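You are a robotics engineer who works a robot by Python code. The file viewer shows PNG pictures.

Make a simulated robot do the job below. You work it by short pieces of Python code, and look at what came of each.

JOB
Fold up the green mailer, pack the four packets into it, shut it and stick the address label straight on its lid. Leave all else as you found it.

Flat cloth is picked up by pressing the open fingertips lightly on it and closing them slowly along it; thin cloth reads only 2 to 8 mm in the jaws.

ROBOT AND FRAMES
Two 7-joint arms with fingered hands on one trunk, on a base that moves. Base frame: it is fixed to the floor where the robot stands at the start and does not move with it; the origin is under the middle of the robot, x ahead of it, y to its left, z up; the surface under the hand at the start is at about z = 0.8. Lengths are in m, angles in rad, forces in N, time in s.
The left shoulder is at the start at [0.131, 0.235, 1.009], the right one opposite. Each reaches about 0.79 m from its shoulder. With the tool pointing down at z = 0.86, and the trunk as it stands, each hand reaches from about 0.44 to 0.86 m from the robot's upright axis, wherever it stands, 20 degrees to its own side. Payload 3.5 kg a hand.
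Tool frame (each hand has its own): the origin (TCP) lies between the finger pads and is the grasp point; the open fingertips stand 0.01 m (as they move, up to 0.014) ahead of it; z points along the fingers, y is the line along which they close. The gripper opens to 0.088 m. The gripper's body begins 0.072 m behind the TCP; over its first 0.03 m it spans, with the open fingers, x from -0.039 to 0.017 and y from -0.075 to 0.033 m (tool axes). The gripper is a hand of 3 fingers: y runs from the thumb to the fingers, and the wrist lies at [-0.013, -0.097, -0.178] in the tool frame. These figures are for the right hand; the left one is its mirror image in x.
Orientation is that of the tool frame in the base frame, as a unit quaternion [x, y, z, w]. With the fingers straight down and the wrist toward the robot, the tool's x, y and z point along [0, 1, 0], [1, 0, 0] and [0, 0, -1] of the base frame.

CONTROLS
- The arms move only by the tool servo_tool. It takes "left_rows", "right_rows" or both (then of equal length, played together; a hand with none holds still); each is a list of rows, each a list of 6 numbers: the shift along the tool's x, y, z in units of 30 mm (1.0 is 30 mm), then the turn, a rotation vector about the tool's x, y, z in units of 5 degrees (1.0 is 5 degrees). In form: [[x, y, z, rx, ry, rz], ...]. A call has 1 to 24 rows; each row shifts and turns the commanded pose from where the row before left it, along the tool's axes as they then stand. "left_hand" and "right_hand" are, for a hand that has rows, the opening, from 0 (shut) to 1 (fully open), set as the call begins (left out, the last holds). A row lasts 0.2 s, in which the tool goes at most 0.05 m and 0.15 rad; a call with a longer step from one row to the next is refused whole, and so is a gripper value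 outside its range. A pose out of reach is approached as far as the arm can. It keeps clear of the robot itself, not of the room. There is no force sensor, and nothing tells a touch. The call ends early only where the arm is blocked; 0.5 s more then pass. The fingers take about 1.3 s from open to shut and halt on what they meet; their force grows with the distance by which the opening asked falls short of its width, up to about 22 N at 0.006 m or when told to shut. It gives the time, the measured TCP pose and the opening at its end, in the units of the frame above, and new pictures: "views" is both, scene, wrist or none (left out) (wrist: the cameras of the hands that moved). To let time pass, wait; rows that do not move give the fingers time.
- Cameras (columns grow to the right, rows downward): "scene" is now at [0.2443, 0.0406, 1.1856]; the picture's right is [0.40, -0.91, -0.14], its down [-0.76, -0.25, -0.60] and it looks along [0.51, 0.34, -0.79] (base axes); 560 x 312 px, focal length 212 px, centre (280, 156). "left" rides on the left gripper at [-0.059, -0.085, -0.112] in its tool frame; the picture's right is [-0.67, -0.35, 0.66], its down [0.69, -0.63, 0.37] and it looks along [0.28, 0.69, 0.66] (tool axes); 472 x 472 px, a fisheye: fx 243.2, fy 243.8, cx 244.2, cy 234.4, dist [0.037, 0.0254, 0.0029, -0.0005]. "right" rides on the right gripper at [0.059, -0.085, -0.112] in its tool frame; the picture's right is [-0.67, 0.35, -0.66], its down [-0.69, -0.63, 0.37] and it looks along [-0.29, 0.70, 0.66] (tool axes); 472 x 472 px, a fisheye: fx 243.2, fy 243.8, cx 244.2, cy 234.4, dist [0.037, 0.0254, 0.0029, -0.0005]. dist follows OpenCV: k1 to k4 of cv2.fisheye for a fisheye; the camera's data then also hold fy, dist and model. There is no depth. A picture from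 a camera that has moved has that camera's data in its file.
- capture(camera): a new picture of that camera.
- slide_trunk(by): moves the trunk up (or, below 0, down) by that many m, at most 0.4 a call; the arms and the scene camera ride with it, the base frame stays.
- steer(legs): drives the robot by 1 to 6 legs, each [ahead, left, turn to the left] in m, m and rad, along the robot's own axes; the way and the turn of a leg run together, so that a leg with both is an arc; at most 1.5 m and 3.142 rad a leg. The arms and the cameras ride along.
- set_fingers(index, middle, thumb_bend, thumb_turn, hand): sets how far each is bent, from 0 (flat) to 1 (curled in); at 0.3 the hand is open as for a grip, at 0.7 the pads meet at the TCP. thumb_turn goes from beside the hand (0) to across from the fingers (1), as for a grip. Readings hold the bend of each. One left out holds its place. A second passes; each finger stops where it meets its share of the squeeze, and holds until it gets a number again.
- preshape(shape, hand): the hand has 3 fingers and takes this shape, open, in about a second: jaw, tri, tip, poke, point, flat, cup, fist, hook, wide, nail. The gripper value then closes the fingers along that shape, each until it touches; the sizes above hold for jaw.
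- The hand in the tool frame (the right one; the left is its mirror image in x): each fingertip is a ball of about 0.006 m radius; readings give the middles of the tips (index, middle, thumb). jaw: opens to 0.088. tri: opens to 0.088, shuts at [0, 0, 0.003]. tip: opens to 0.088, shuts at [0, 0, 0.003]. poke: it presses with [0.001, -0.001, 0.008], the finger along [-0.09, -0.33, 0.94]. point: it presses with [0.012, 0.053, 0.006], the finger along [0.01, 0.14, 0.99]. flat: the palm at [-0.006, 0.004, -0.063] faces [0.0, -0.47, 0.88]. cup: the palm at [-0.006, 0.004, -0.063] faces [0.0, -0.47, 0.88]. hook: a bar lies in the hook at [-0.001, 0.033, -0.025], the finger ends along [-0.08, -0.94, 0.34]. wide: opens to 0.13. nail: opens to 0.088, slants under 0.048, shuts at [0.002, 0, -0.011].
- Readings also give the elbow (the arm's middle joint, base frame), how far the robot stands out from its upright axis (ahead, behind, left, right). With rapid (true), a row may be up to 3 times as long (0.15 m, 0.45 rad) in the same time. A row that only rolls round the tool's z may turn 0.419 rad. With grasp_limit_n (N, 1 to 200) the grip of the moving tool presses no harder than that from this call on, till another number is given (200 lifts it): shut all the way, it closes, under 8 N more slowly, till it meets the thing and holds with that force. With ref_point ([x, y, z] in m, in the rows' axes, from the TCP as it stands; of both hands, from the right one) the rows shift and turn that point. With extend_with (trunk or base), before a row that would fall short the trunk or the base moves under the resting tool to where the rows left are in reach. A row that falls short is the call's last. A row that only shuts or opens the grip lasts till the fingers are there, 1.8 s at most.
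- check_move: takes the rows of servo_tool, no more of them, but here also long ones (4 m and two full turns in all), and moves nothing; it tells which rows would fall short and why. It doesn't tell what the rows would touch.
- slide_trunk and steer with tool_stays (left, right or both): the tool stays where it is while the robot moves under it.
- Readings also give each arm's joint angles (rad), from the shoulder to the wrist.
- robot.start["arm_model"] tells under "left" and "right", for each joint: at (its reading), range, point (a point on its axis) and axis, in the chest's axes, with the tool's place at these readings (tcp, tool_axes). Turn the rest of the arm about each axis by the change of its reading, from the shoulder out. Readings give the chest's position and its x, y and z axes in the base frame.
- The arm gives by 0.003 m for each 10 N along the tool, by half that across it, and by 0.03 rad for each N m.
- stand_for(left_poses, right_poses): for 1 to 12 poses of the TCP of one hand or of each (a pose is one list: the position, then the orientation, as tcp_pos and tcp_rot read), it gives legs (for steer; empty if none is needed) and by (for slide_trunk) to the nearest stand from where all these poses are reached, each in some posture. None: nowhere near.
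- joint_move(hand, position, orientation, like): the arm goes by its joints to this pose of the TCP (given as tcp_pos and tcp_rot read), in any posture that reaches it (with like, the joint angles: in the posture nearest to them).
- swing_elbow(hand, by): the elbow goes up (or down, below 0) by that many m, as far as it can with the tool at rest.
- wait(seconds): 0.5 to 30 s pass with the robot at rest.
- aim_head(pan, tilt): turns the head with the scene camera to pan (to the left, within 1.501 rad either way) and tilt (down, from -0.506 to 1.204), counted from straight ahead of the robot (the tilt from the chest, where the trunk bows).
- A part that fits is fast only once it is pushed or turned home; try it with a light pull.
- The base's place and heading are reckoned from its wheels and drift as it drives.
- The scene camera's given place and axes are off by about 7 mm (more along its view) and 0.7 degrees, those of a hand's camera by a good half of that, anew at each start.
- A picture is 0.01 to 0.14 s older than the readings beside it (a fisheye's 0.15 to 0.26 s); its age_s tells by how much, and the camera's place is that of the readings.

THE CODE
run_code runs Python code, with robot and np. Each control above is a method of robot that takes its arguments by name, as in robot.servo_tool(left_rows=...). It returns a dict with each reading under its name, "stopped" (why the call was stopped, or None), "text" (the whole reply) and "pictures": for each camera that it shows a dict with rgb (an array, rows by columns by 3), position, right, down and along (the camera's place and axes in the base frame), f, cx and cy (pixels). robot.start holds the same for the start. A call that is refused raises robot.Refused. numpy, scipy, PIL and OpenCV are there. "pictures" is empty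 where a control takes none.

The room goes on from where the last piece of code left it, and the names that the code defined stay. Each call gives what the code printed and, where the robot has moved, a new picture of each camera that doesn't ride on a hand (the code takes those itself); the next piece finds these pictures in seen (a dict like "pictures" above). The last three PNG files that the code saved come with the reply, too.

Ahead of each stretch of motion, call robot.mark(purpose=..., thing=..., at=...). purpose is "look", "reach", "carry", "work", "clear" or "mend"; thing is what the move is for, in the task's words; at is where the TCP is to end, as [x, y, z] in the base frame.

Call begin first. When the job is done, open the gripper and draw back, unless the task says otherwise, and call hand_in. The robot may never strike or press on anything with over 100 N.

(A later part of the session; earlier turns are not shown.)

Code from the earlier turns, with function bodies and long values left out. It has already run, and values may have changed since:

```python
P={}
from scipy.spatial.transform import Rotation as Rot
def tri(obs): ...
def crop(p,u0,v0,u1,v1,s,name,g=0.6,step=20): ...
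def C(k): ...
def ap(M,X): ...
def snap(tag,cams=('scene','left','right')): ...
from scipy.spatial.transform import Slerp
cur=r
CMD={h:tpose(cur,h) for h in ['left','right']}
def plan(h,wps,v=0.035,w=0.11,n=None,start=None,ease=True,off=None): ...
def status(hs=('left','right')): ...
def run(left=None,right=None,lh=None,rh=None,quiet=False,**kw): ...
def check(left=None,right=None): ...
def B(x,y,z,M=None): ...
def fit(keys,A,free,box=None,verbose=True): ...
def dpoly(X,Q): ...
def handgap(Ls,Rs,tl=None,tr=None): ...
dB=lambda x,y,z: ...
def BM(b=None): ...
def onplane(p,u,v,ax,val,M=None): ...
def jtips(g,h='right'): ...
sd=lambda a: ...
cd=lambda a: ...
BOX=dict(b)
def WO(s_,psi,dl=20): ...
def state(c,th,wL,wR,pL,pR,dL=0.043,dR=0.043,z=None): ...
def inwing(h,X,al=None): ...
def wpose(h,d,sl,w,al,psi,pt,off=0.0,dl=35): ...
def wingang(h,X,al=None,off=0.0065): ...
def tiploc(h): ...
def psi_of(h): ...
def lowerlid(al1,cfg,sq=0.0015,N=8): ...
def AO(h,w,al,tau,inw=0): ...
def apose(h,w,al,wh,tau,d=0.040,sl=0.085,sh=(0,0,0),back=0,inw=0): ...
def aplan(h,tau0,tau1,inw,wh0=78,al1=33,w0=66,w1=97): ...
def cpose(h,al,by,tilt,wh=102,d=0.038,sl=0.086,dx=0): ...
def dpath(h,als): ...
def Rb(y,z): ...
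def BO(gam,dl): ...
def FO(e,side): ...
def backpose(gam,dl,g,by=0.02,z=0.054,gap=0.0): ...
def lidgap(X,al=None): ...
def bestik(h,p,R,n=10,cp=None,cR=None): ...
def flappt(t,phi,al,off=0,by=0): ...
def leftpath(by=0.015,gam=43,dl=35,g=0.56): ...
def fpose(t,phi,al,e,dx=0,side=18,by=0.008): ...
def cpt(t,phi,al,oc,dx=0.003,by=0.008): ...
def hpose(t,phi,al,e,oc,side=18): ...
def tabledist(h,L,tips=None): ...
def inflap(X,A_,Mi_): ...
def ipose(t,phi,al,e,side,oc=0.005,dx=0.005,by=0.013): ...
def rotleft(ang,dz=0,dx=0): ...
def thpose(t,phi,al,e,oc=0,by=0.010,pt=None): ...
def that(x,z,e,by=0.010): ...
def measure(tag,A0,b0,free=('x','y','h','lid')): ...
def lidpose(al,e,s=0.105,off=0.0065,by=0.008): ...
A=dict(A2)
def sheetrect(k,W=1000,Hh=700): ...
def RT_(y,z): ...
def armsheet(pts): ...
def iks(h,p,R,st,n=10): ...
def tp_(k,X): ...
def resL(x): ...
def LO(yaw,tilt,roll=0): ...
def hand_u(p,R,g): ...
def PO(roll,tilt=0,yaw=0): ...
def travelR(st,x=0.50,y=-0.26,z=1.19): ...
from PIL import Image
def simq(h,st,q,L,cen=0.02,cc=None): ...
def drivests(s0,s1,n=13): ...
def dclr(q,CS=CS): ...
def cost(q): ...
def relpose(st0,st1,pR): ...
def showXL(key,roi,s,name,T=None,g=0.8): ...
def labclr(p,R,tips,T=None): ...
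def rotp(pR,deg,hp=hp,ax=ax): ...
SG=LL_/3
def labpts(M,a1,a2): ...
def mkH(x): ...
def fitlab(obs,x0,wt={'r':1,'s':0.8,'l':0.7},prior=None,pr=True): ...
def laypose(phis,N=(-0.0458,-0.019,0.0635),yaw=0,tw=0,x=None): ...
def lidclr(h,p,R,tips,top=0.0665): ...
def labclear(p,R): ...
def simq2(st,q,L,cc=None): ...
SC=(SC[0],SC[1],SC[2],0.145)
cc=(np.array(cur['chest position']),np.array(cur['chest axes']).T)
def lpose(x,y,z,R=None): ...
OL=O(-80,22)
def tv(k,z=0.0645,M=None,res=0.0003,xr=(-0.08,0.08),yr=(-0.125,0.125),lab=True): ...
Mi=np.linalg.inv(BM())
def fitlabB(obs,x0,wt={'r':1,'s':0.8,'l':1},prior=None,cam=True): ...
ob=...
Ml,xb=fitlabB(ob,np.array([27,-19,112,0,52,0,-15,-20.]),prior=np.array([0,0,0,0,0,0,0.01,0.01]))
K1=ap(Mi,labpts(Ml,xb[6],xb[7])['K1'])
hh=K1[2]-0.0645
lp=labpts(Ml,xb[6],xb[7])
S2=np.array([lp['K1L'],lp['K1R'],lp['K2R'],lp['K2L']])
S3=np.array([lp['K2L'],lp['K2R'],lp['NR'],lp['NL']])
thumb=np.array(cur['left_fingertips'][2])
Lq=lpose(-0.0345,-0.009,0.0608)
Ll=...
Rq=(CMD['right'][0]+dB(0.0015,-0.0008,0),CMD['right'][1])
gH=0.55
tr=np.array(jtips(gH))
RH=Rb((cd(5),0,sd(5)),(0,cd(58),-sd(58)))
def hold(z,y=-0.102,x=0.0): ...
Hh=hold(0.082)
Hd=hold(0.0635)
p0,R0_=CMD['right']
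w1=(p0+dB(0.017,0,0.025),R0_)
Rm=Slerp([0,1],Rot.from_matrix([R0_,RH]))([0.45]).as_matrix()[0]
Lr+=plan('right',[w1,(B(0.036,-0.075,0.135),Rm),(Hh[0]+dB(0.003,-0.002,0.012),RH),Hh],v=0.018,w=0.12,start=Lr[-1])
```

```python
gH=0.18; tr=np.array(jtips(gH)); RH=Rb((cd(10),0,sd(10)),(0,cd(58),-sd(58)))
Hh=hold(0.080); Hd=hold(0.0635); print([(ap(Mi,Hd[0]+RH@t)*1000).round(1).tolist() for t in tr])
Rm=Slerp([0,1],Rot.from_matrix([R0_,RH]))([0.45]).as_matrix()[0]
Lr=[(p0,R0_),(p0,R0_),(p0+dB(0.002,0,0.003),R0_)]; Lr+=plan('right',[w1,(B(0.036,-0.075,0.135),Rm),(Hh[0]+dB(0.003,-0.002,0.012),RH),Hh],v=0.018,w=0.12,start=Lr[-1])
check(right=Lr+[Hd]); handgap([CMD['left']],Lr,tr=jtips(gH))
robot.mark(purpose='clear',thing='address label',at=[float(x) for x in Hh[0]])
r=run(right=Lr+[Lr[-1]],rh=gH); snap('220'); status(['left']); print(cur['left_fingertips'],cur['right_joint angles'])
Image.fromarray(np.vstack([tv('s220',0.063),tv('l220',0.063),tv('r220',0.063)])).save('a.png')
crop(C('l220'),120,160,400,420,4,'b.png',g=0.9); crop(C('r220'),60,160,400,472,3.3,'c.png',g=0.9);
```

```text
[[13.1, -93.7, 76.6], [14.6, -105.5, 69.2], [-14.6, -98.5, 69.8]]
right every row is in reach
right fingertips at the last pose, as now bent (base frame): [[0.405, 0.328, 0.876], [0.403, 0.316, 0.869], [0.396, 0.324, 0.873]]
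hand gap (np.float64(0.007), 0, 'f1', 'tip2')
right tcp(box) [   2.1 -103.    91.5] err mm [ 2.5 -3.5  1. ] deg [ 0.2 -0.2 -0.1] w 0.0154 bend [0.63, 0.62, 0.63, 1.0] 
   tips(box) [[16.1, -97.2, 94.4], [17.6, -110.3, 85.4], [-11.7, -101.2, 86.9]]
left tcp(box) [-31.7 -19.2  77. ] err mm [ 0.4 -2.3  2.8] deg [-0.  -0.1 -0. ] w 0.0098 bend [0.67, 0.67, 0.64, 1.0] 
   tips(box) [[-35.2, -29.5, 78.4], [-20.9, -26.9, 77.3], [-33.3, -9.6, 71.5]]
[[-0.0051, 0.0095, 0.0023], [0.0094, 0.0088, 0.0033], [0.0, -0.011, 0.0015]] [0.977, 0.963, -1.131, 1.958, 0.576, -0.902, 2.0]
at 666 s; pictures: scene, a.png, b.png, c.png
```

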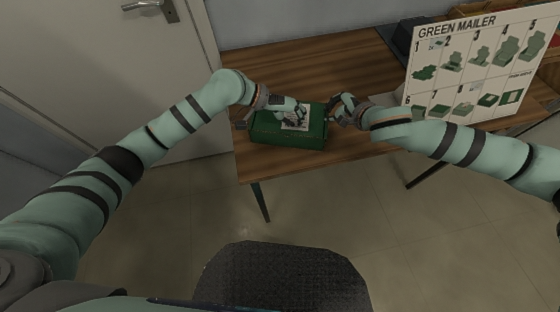

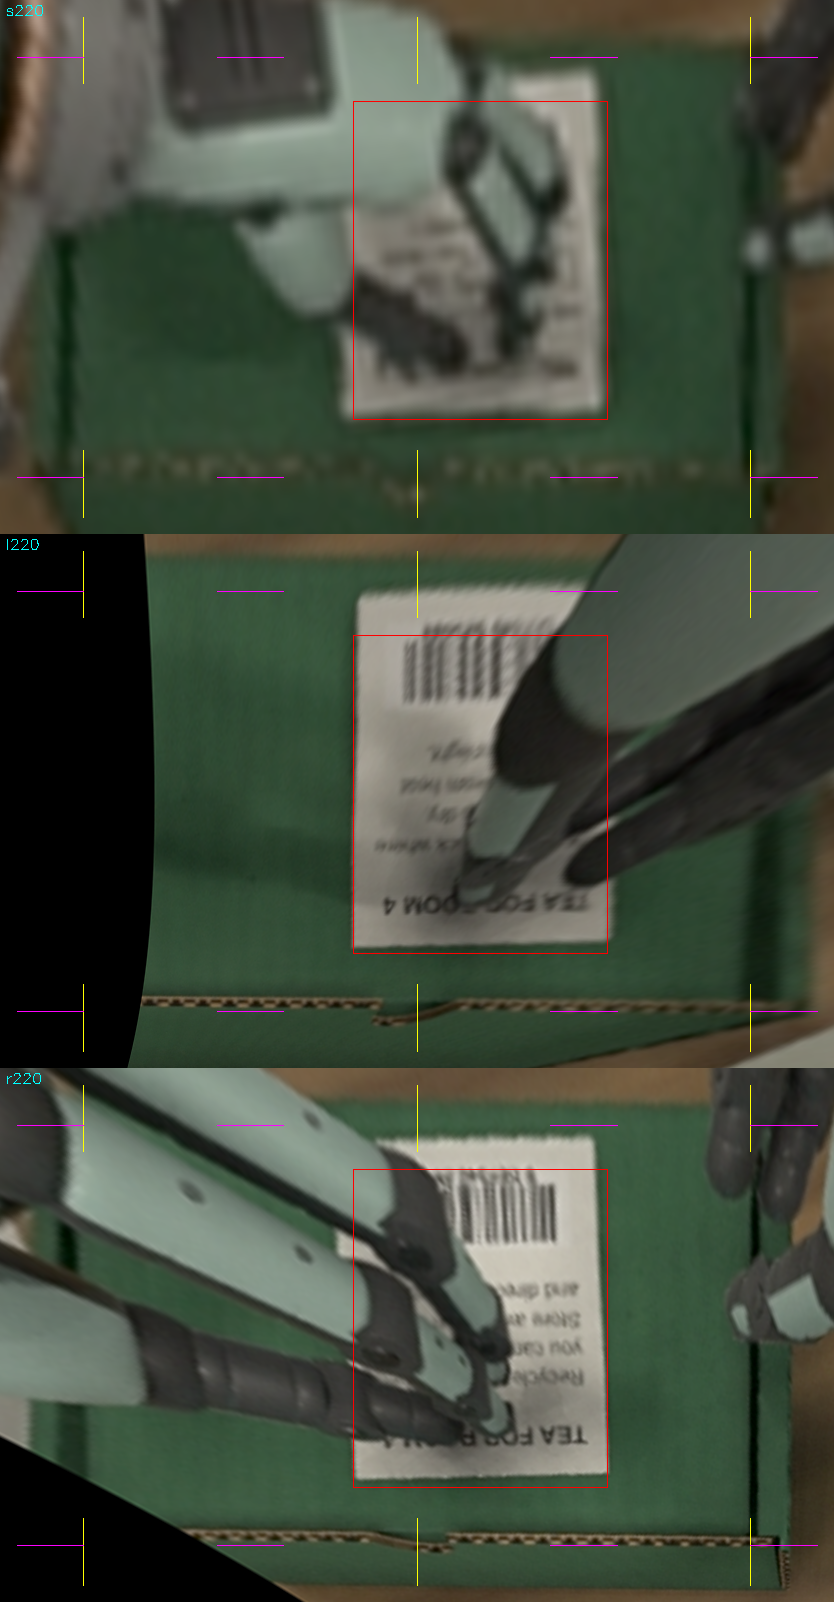

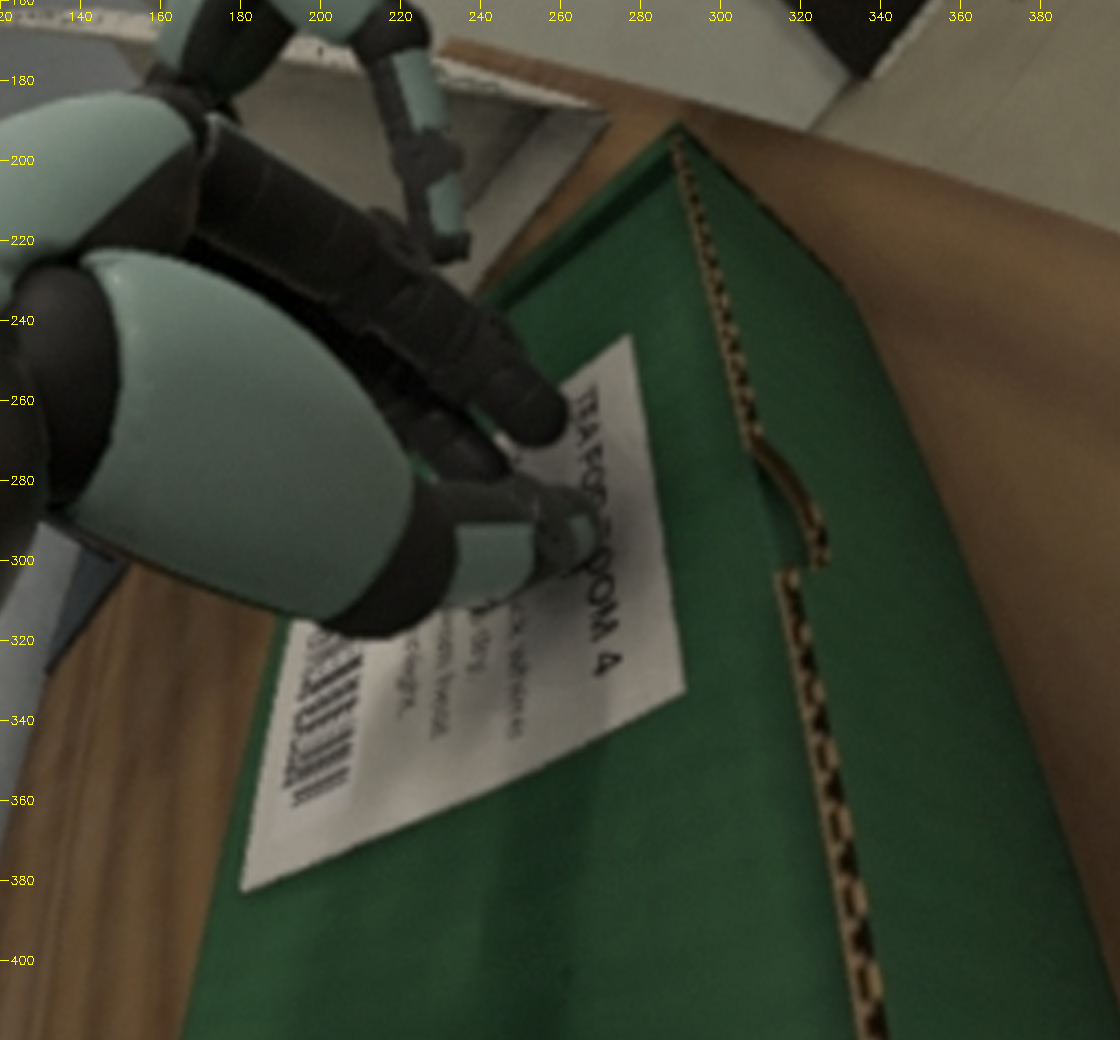

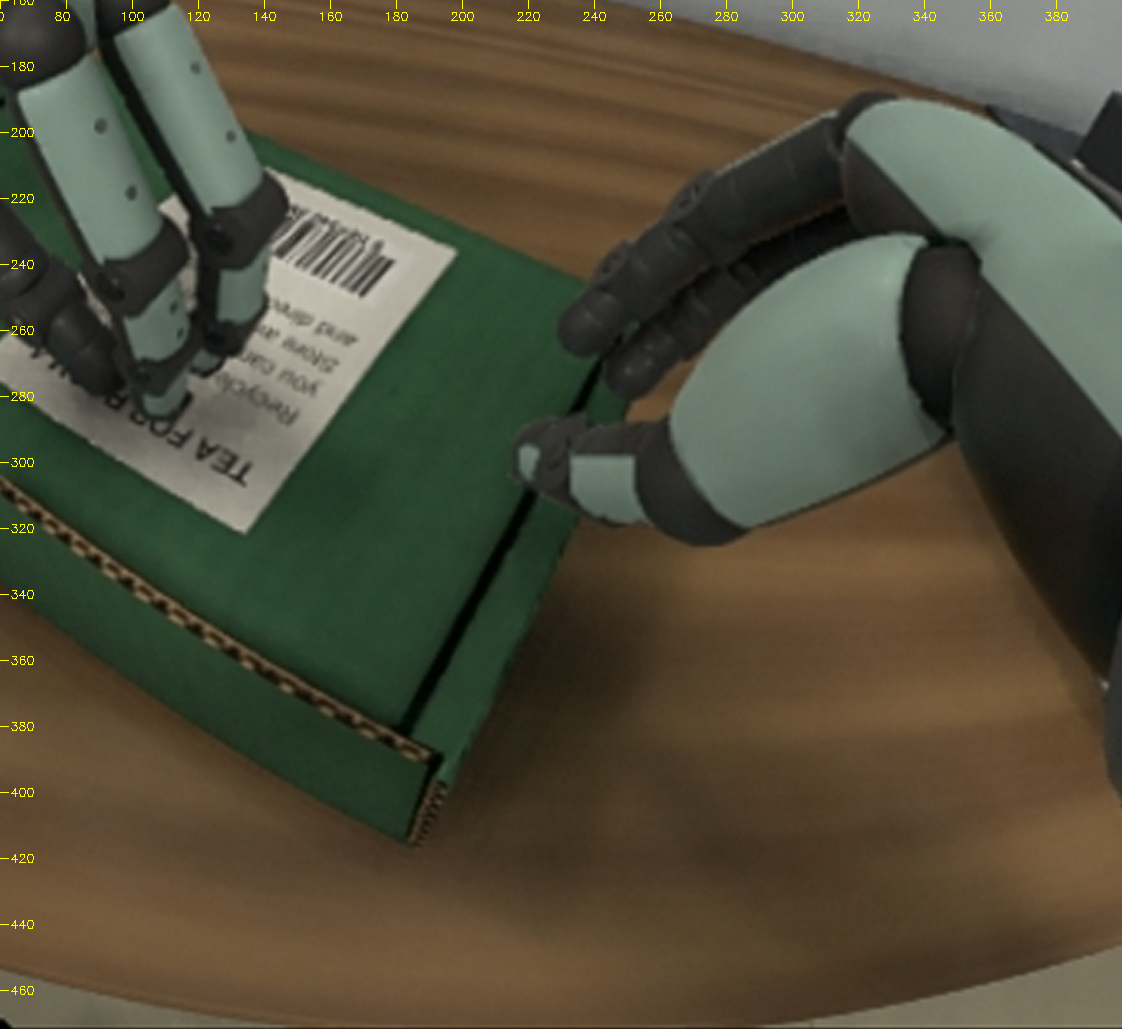

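```python
snap('221')
b,_=fit(['s221','l221','r221'],A,['x','y','h'],box=BOX)
Image.fromarray(P['r221']['rgb']).resize((944,944),Image.LANCZOS).save('a.png')
o1=crop(C('r221'),20,195,220,425,5,None,g=0.9,step=10); Image.fromarray(o1).save('b.png')
o2=crop(C('l221'),165,185,355,472,4.5,None,g=0.9,step=10); Image.fromarray(o2).save('c.png')
```

```text
{'x': 0.4119, 'y': 0.4246, 'h': -7.3} sens [7.76 3.77 8.42]
at 666 s; pictures: a.png, b.png, c.png
```

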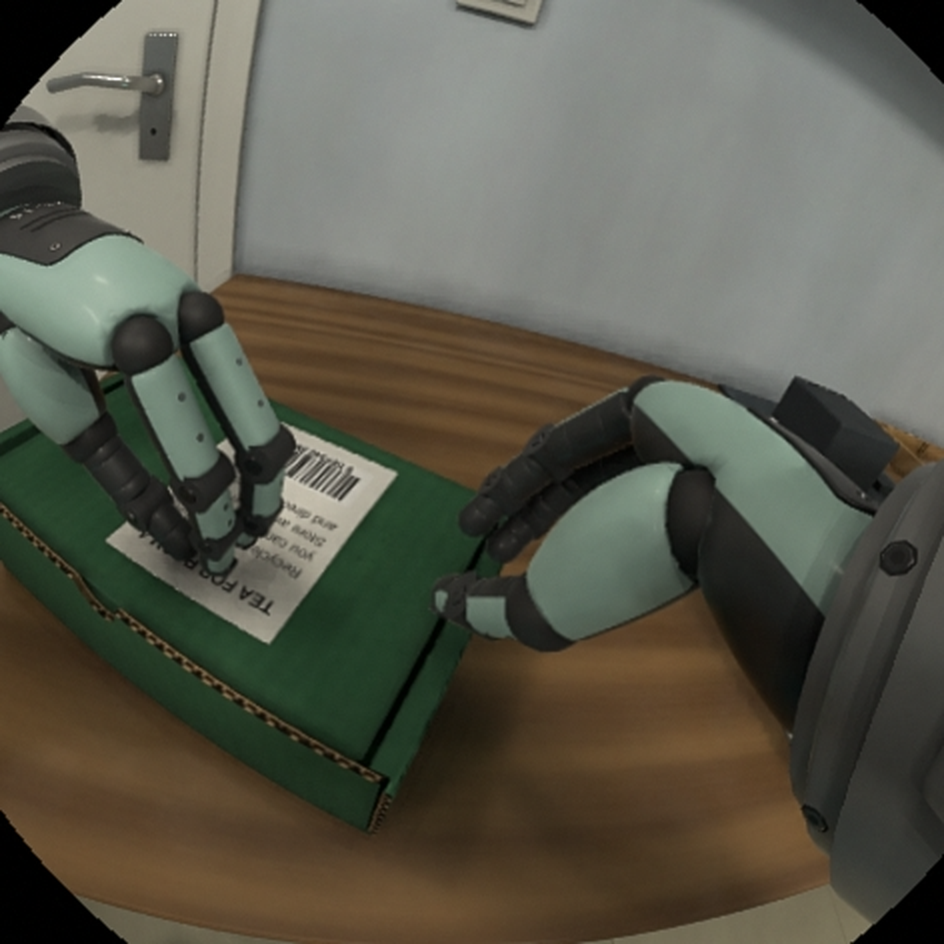

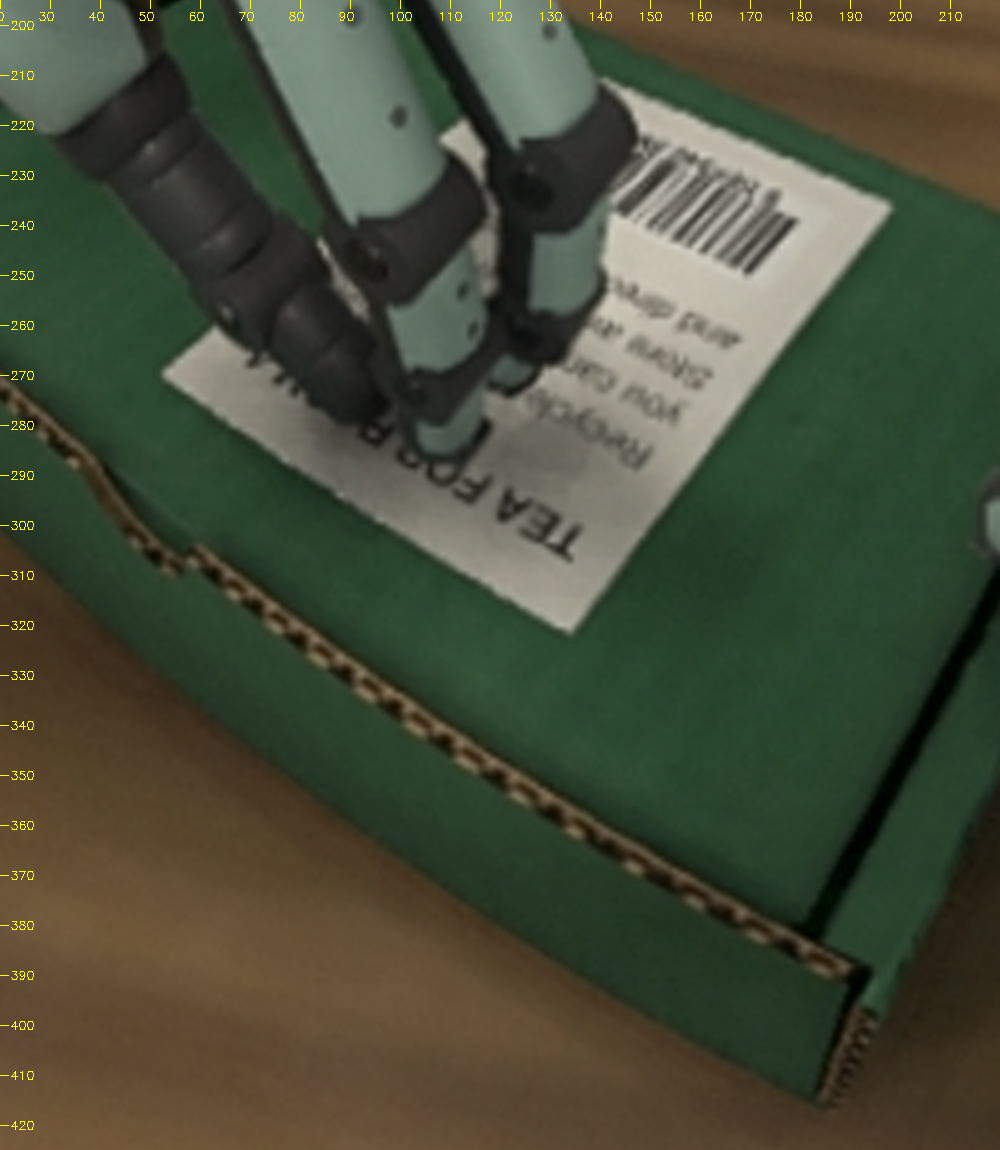

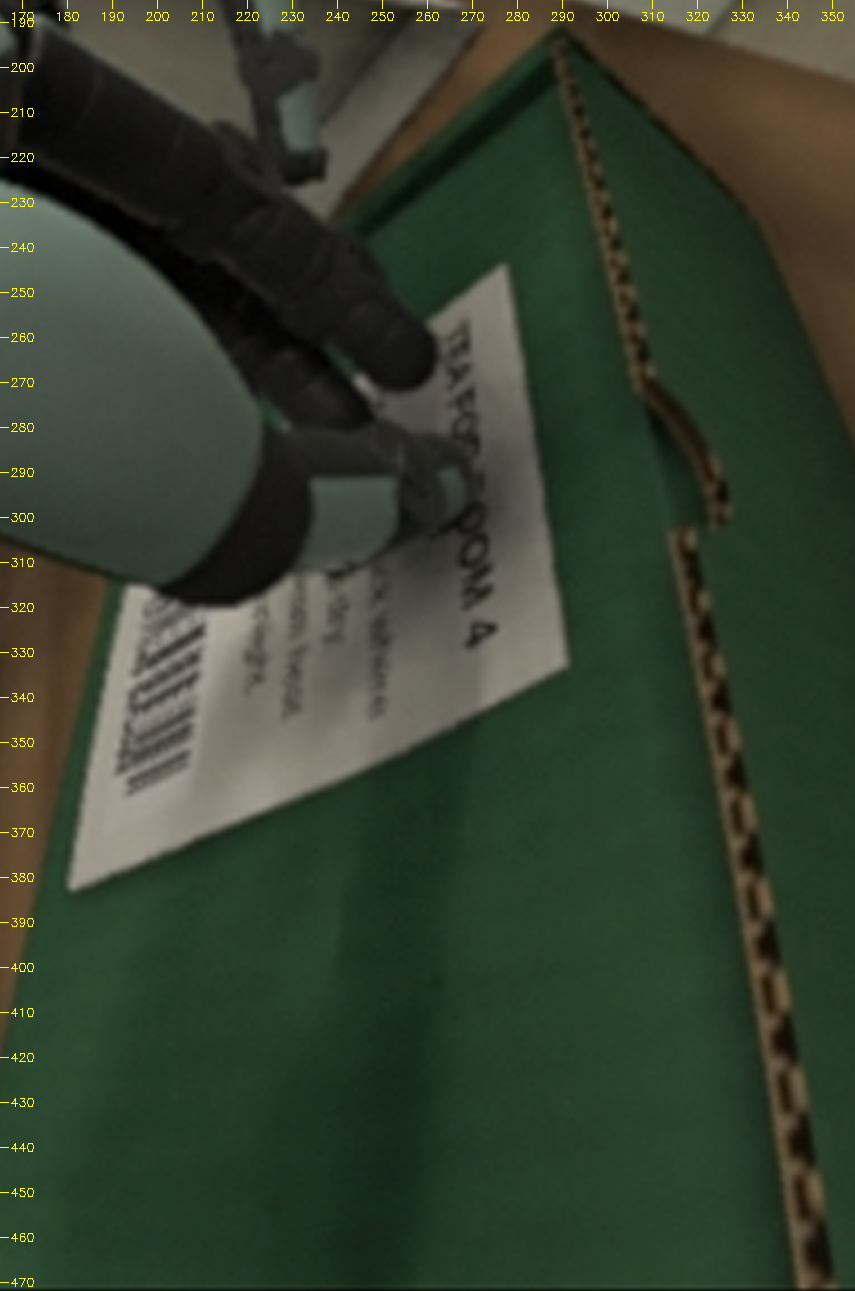

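```python
BOX.update(x=0.4122,y=0.4246,h=-7.3); Mi=np.linalg.inv(BM())
def ang(k,a,b_,z=(0.063,0.063)):
    A_,B_=onplane(C(k),*a,2,z[0]),onplane(C(k),*b_,2,z[1]); d=B_-A_; return round(float((np.degrees(np.arctan2(d[1],d[0]))+45)%90-45),1),(A_*1000).round(1)[:2].tolist(),(B_*1000).round(1)[:2].tolist()
print('r label front',ang('r221',(52.4,269.7),(134.4,322)),'wall front',ang('r221',(21,272.5),(188,389)),ang('r221',(60,305.5),(188,389)))
print('r label right',ang('r221',(134.4,322),(198.5,236),(0.063,0.067)),'gap',ang('r221',(182,381),(219,309)),'label back',ang('r221',(141,210),(198.5,236),(.067,.067)))
print('l label front',ang('l221',(291.6,333),(277.8,243)),'wall front',ang('l221',(346.5,470),(289,194)),'label left',ang('l221',(291.6,333),(180,383.3),(0.063,0.067)))
for n,o in {'NL':[('r221',52.4,269.7),('l221',291.6,333)],'NR':[('r221',134.4,322),('l221',277.8,243)]}.items():
    X,res=tri([(C(k),u,v) for k,u,v in o]); print(n,(ap(Mi,X)*1000).round(1),res)
for k,o in {'r221':[('NL',52.4,269.7),('NR',134.4,322),('ER',198.5,236)],'l221':[('NL',291.6,333),('NR',277.8,243),('EL',180,383.3)]}.items(): pass
ob=[('r221','NL',52.4,269.7),('r221','NR',134.4,322),('r221','ER',198.5,236),('l221','NL',291.6,333),('l221','NR',277.8,243),('l221','EL',180,383.3)]
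Ml,xb=fitlabB(ob,np.array([50,-19,68,0,2,0,0,0.]),prior=np.array([0,0,0,0,0,0,0.5,0.5]))
```

```text
r label front (1.6, [-44.7, 17.7], [-42.6, -58.2]) wall front (-0.5, [-61.8, 35.0], [-63.0, -106.2]) (-0.7, [-61.9, -10.9], [-63.0, -106.2])
r label right (2.3, [-42.6, -58.2], [53.1, -54.3]) gap (1.3, [-60.5, -101.3], [-4.2, -100.1]) label back (0.3, [52.8, 8.9], [53.1, -54.3])
l label front (1.6, [-45.9, 19.1], [-43.7, -57.8]) wall front (-0.3, [-62.3, 81.7], [-63.5, -111.9]) label left (1.3, [-45.9, 19.1], [51.4, 21.3])
NL [-44.8  18.3  62.1] [array([-0.2,  0.5]), array([-0.8,  0.2])]
NR [-43.1 -58.3  62.9] [array([-0.2,  0.7]), array([-0.6,  0.2])]
E mm [ 51.2 -16.2  67.5] twist 0.1 phi1 3.0 yaw 1.8 a 0.0 0.0 cam [-0.8  0.4  0.6  0.8 -0.4 -0.6] maxres 0.4
{'K1': [19.4, -17.2, 65.9], 'K2': [-12.4, -18.2, 64.3], 'N': [-44.1, -19.2, 62.6], 'NL': [-45.3, 19.0, 62.6], 'NR': [-43.0, -57.3, 62.7]}
at 666 s; pictures: none, as the robot has not moved
```

```python
LC_=np.array([0.0035,-0.0177]); LY=1.8
def rub(lx,ly,dz=0.0):
    x=LC_[0]+lx*cd(LY)-ly*sd(LY); y=LC_[1]+lx*sd(LY)+ly*cd(LY)+0.002
    return lpose(x,y,0.0617+(x+0.0345)*0.045+dz)
pr,Rr=CMD['right']; Hd=(pr+dB(0,0.005,-0.0165),Rr)
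Lr=[(pr+dB(0,0.003,-0.006),Rr),(pr+dB(0,0.005,-0.012),Rr),Hd,Hd]
Ll=[CMD['left']]*3+plan('left',[rub(-0.028,0.002),rub(0,0),rub(0.036,0)],v=0.008,ease=False); Ll+=[Ll[-1]]
print(len(Ll),(ap(Mi,CMD['left'][0]+OL@thumb)*1000).round(1),(ap(Mi,Ll[-1][0]+OL@thumb)*1000).round(1)); check(left=Ll,right=Lr)
robot.mark(purpose='work',thing='address label',at=[float(x) for x in Ll[-1][0]])
r=run(left=Ll,right=Lr); snap('222'); print(cur['left_fingertips'],cur['right_fingertips'])
Image.fromarray(np.vstack([tv('s222',0.065),tv('l222',0.065),tv('r222',0.065)])).save('a.png')
crop(C('l222'),160,160,440,440,3.6,'b.png',g=0.9); crop(C('r222'),0,130,300,430,3.4,'c.png',g=0.9);
```

```text
14 [-36.1  -9.5  66.8] [ 39.5 -14.6  71. ]
left every row is in reach
left fingertips at the last pose, as now bent (base frame): [[0.447, 0.384, 0.881], [0.461, 0.385, 0.88], [0.451, 0.404, 0.875]]
right every row is in reach
right fingertips at the last pose, as now bent (base frame): [[0.414, 0.331, 0.878], [0.414, 0.319, 0.87], [0.387, 0.331, 0.87]]
left tcp(box) [ 40.4 -26.1  80. ] err mm [-1.4 -3.7  1.6] deg [-0.1  0.1 -0.1] w 0.0059 bend [0.67, 0.67, 0.67, 1.0] 
   tips(box) [[37.1, -36.5, 81.4], [51.3, -33.7, 80.2], [39.0, -18.2, 73.2]]
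right tcp(box) [  0.5 -99.1  78.3] err mm [ 1.9 -4.4  4.3] deg [ 0.  -0.6  0.1] w 0.015 bend [0.63, 0.63, 0.63, 1.0] 
   tips(box) [[14.4, -93.2, 81.3], [16.1, -105.2, 73.7], [-13.3, -97.5, 73.6]]
[[-0.0051, 0.0095, 0.0023], [0.0094, 0.0088, 0.0033], [-0.0001, -0.01, 0.0033]] [[0.0051, 0.0143, 0.0028], [-0.0092, 0.0144, 0.0029], [0.0004, -0.0144, 0.0027]]
at 669 s; pictures: scene, a.png, b.png, c.png
```

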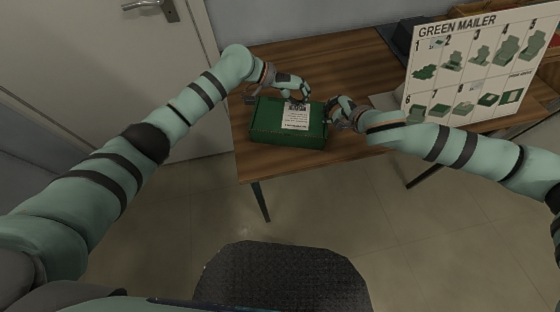

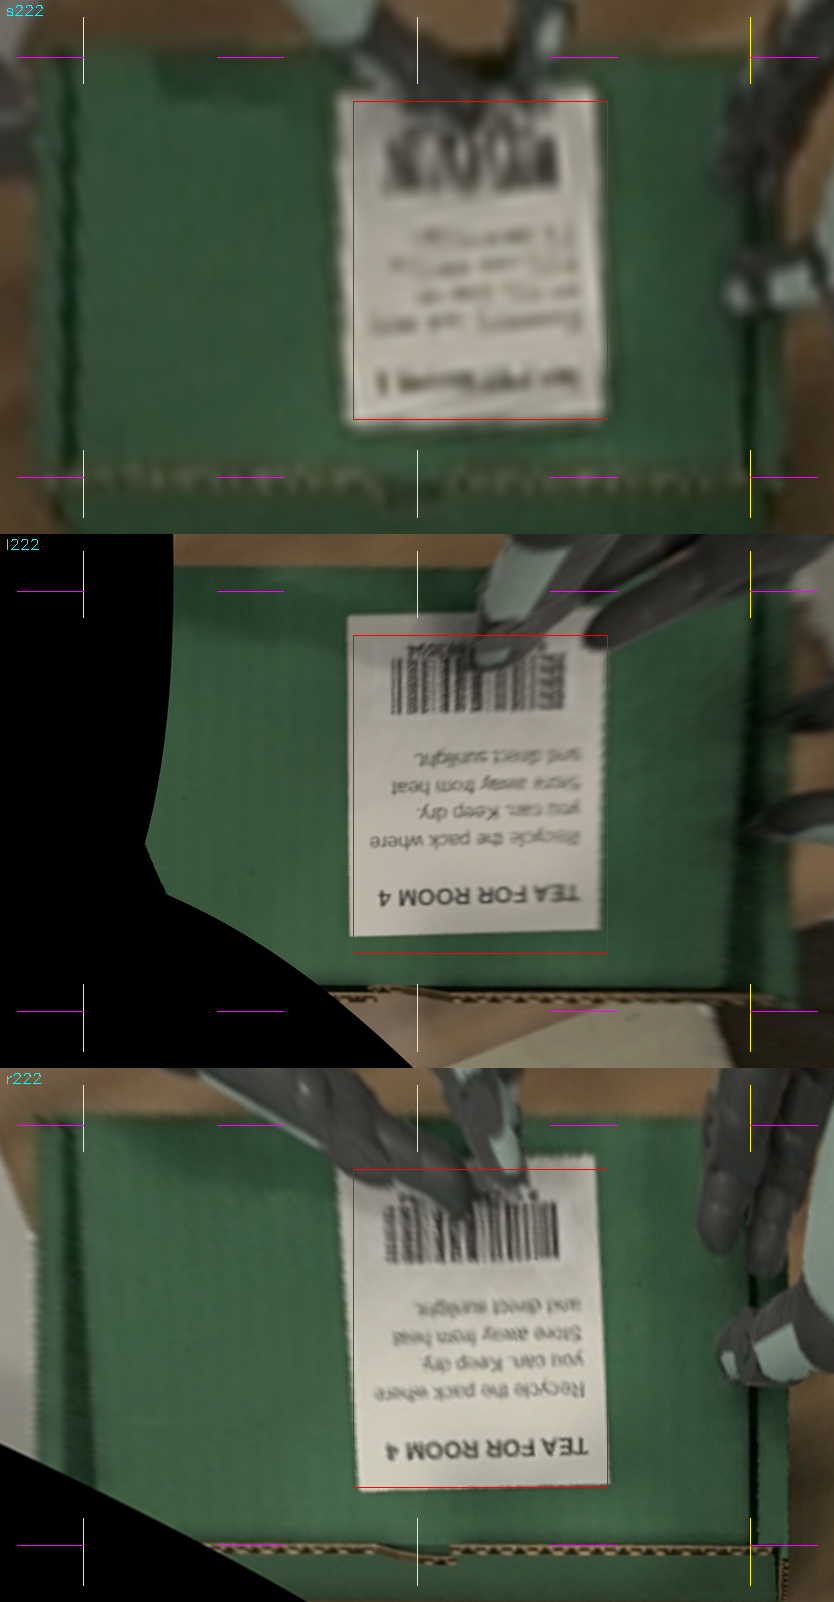

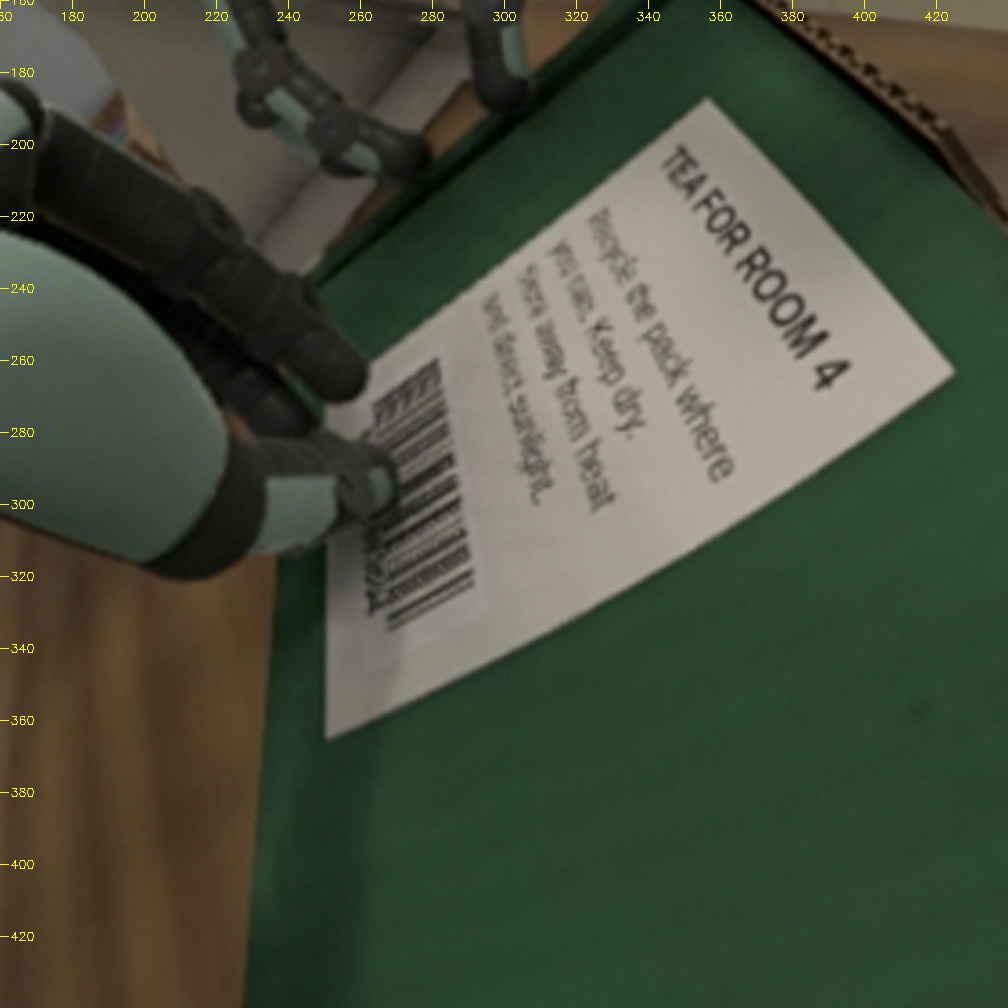

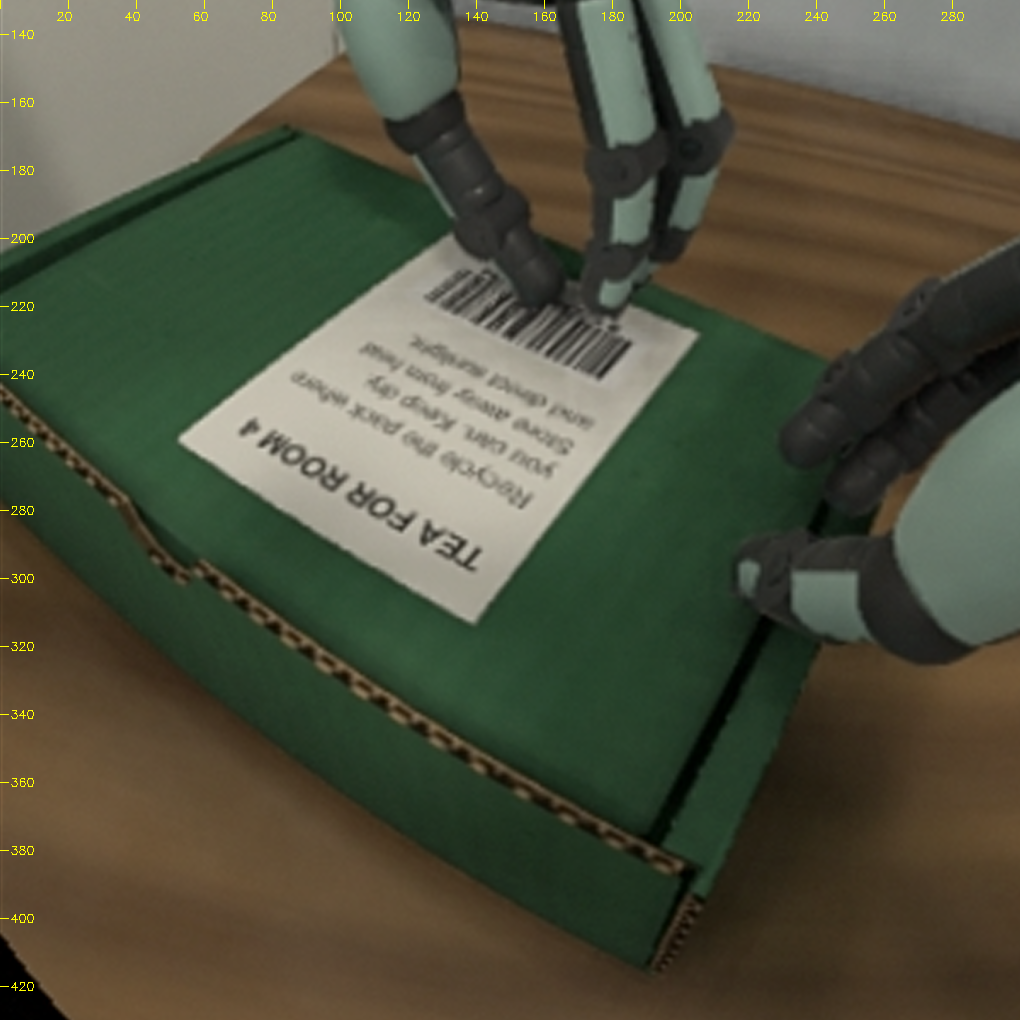

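```python
def rub(lx,ly,dz=0.0):
    x=LC_[0]+lx*cd(LY)-ly*sd(LY)+0.0005; y=LC_[1]+lx*sd(LY)+ly*cd(LY)+0.003
    return lpose(x,y,0.0610+(x+0.0345)*0.026+dz)
pts=[(0.035,0.004),(0.035,0.019),(0.030,0.025),(0.0,0.025),(-0.030,0.025),(-0.035,0.019),(-0.035,0),(-0.035,-0.019),(-0.030,-0.025),(0,-0.025),(0.030,-0.025),(0.035,-0.019),(0.028,-0.006),(0.014,0),(-0.002,0)]
Ll=[rub(0.036,0)]; Ll+=plan('left',[rub(*a) for a in pts],v=0.0092,ease=False,start=Ll[0]); Ll+=[Ll[-1]]
print(len(Ll)); check(left=Ll); handgap(Ll,[CMD['right']])
robot.mark(purpose='work',thing='address label',at=[float(x) for x in Ll[-1][0]])
run(left=Ll[:15]); print(cur['left_fingertips'])
r=run(left=Ll[15:]); snap('223'); print(cur['left_fingertips']); status(['right'])
Image.fromarray(np.vstack([tv('s223',0.065),tv('l223',0.065),tv('r223',0.065)])).save('a.png')
crop(C('l223'),160,160,440,440,3.6,'b.png',g=0.9); crop(C('r223'),0,130,300,430,3.4,'c.png',g=0.9);
```

```text
30
left every row is in reach
left fingertips at the last pose, as now bent (base frame): [[0.41, 0.389, 0.878], [0.424, 0.39, 0.877], [0.414, 0.407, 0.871]]
hand gap (np.float64(0.019), 20, 'tip0', 'tip0')
left tcp(box) [-28.  -40.2  76.5] err mm [ 0.4 -2.8  2. ] deg [ 0.2  0.2 -0.1] w 0.0046 bend [0.67, 0.67, 0.69, 1.0] 
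   tips(box) [[-31.4, -50.6, 77.9], [-17.2, -47.8, 76.7], [-30.5, -33.2, 69.7]]
[[-0.0051, 0.0095, 0.0023], [0.0094, 0.0088, 0.0033], [-0.0012, -0.0093, 0.0036]]
left tcp(box) [  4.7 -24.2  79.6] err mm [ 0.3 -1.6  4.3] deg [-0.1 -0.3  0.1] w 0.0069 bend [0.67, 0.67, 0.66, 1.0] 
   tips(box) [[1.4, -34.6, 81.0], [15.6, -31.8, 79.9], [3.9, -15.8, 72.9]]
[[-0.0051, 0.0095, 0.0023], [0.0094, 0.0088, 0.0033], [0.0006, -0.0103, 0.003]]
right tcp(box) [  0.  -99.5  77.5] err mm [ 1.4 -4.7  3.5] deg [ 0.1 -0.5 -0.1] w 0.0154 bend [0.63, 0.63, 0.63, 1.0] 
   tips(box) [[14.0, -93.6, 80.5], [14.2, -105.4, 71.2], [-13.8, -97.8, 72.2]]
at 676 s; pictures: scene, a.png, b.png, c.png
```

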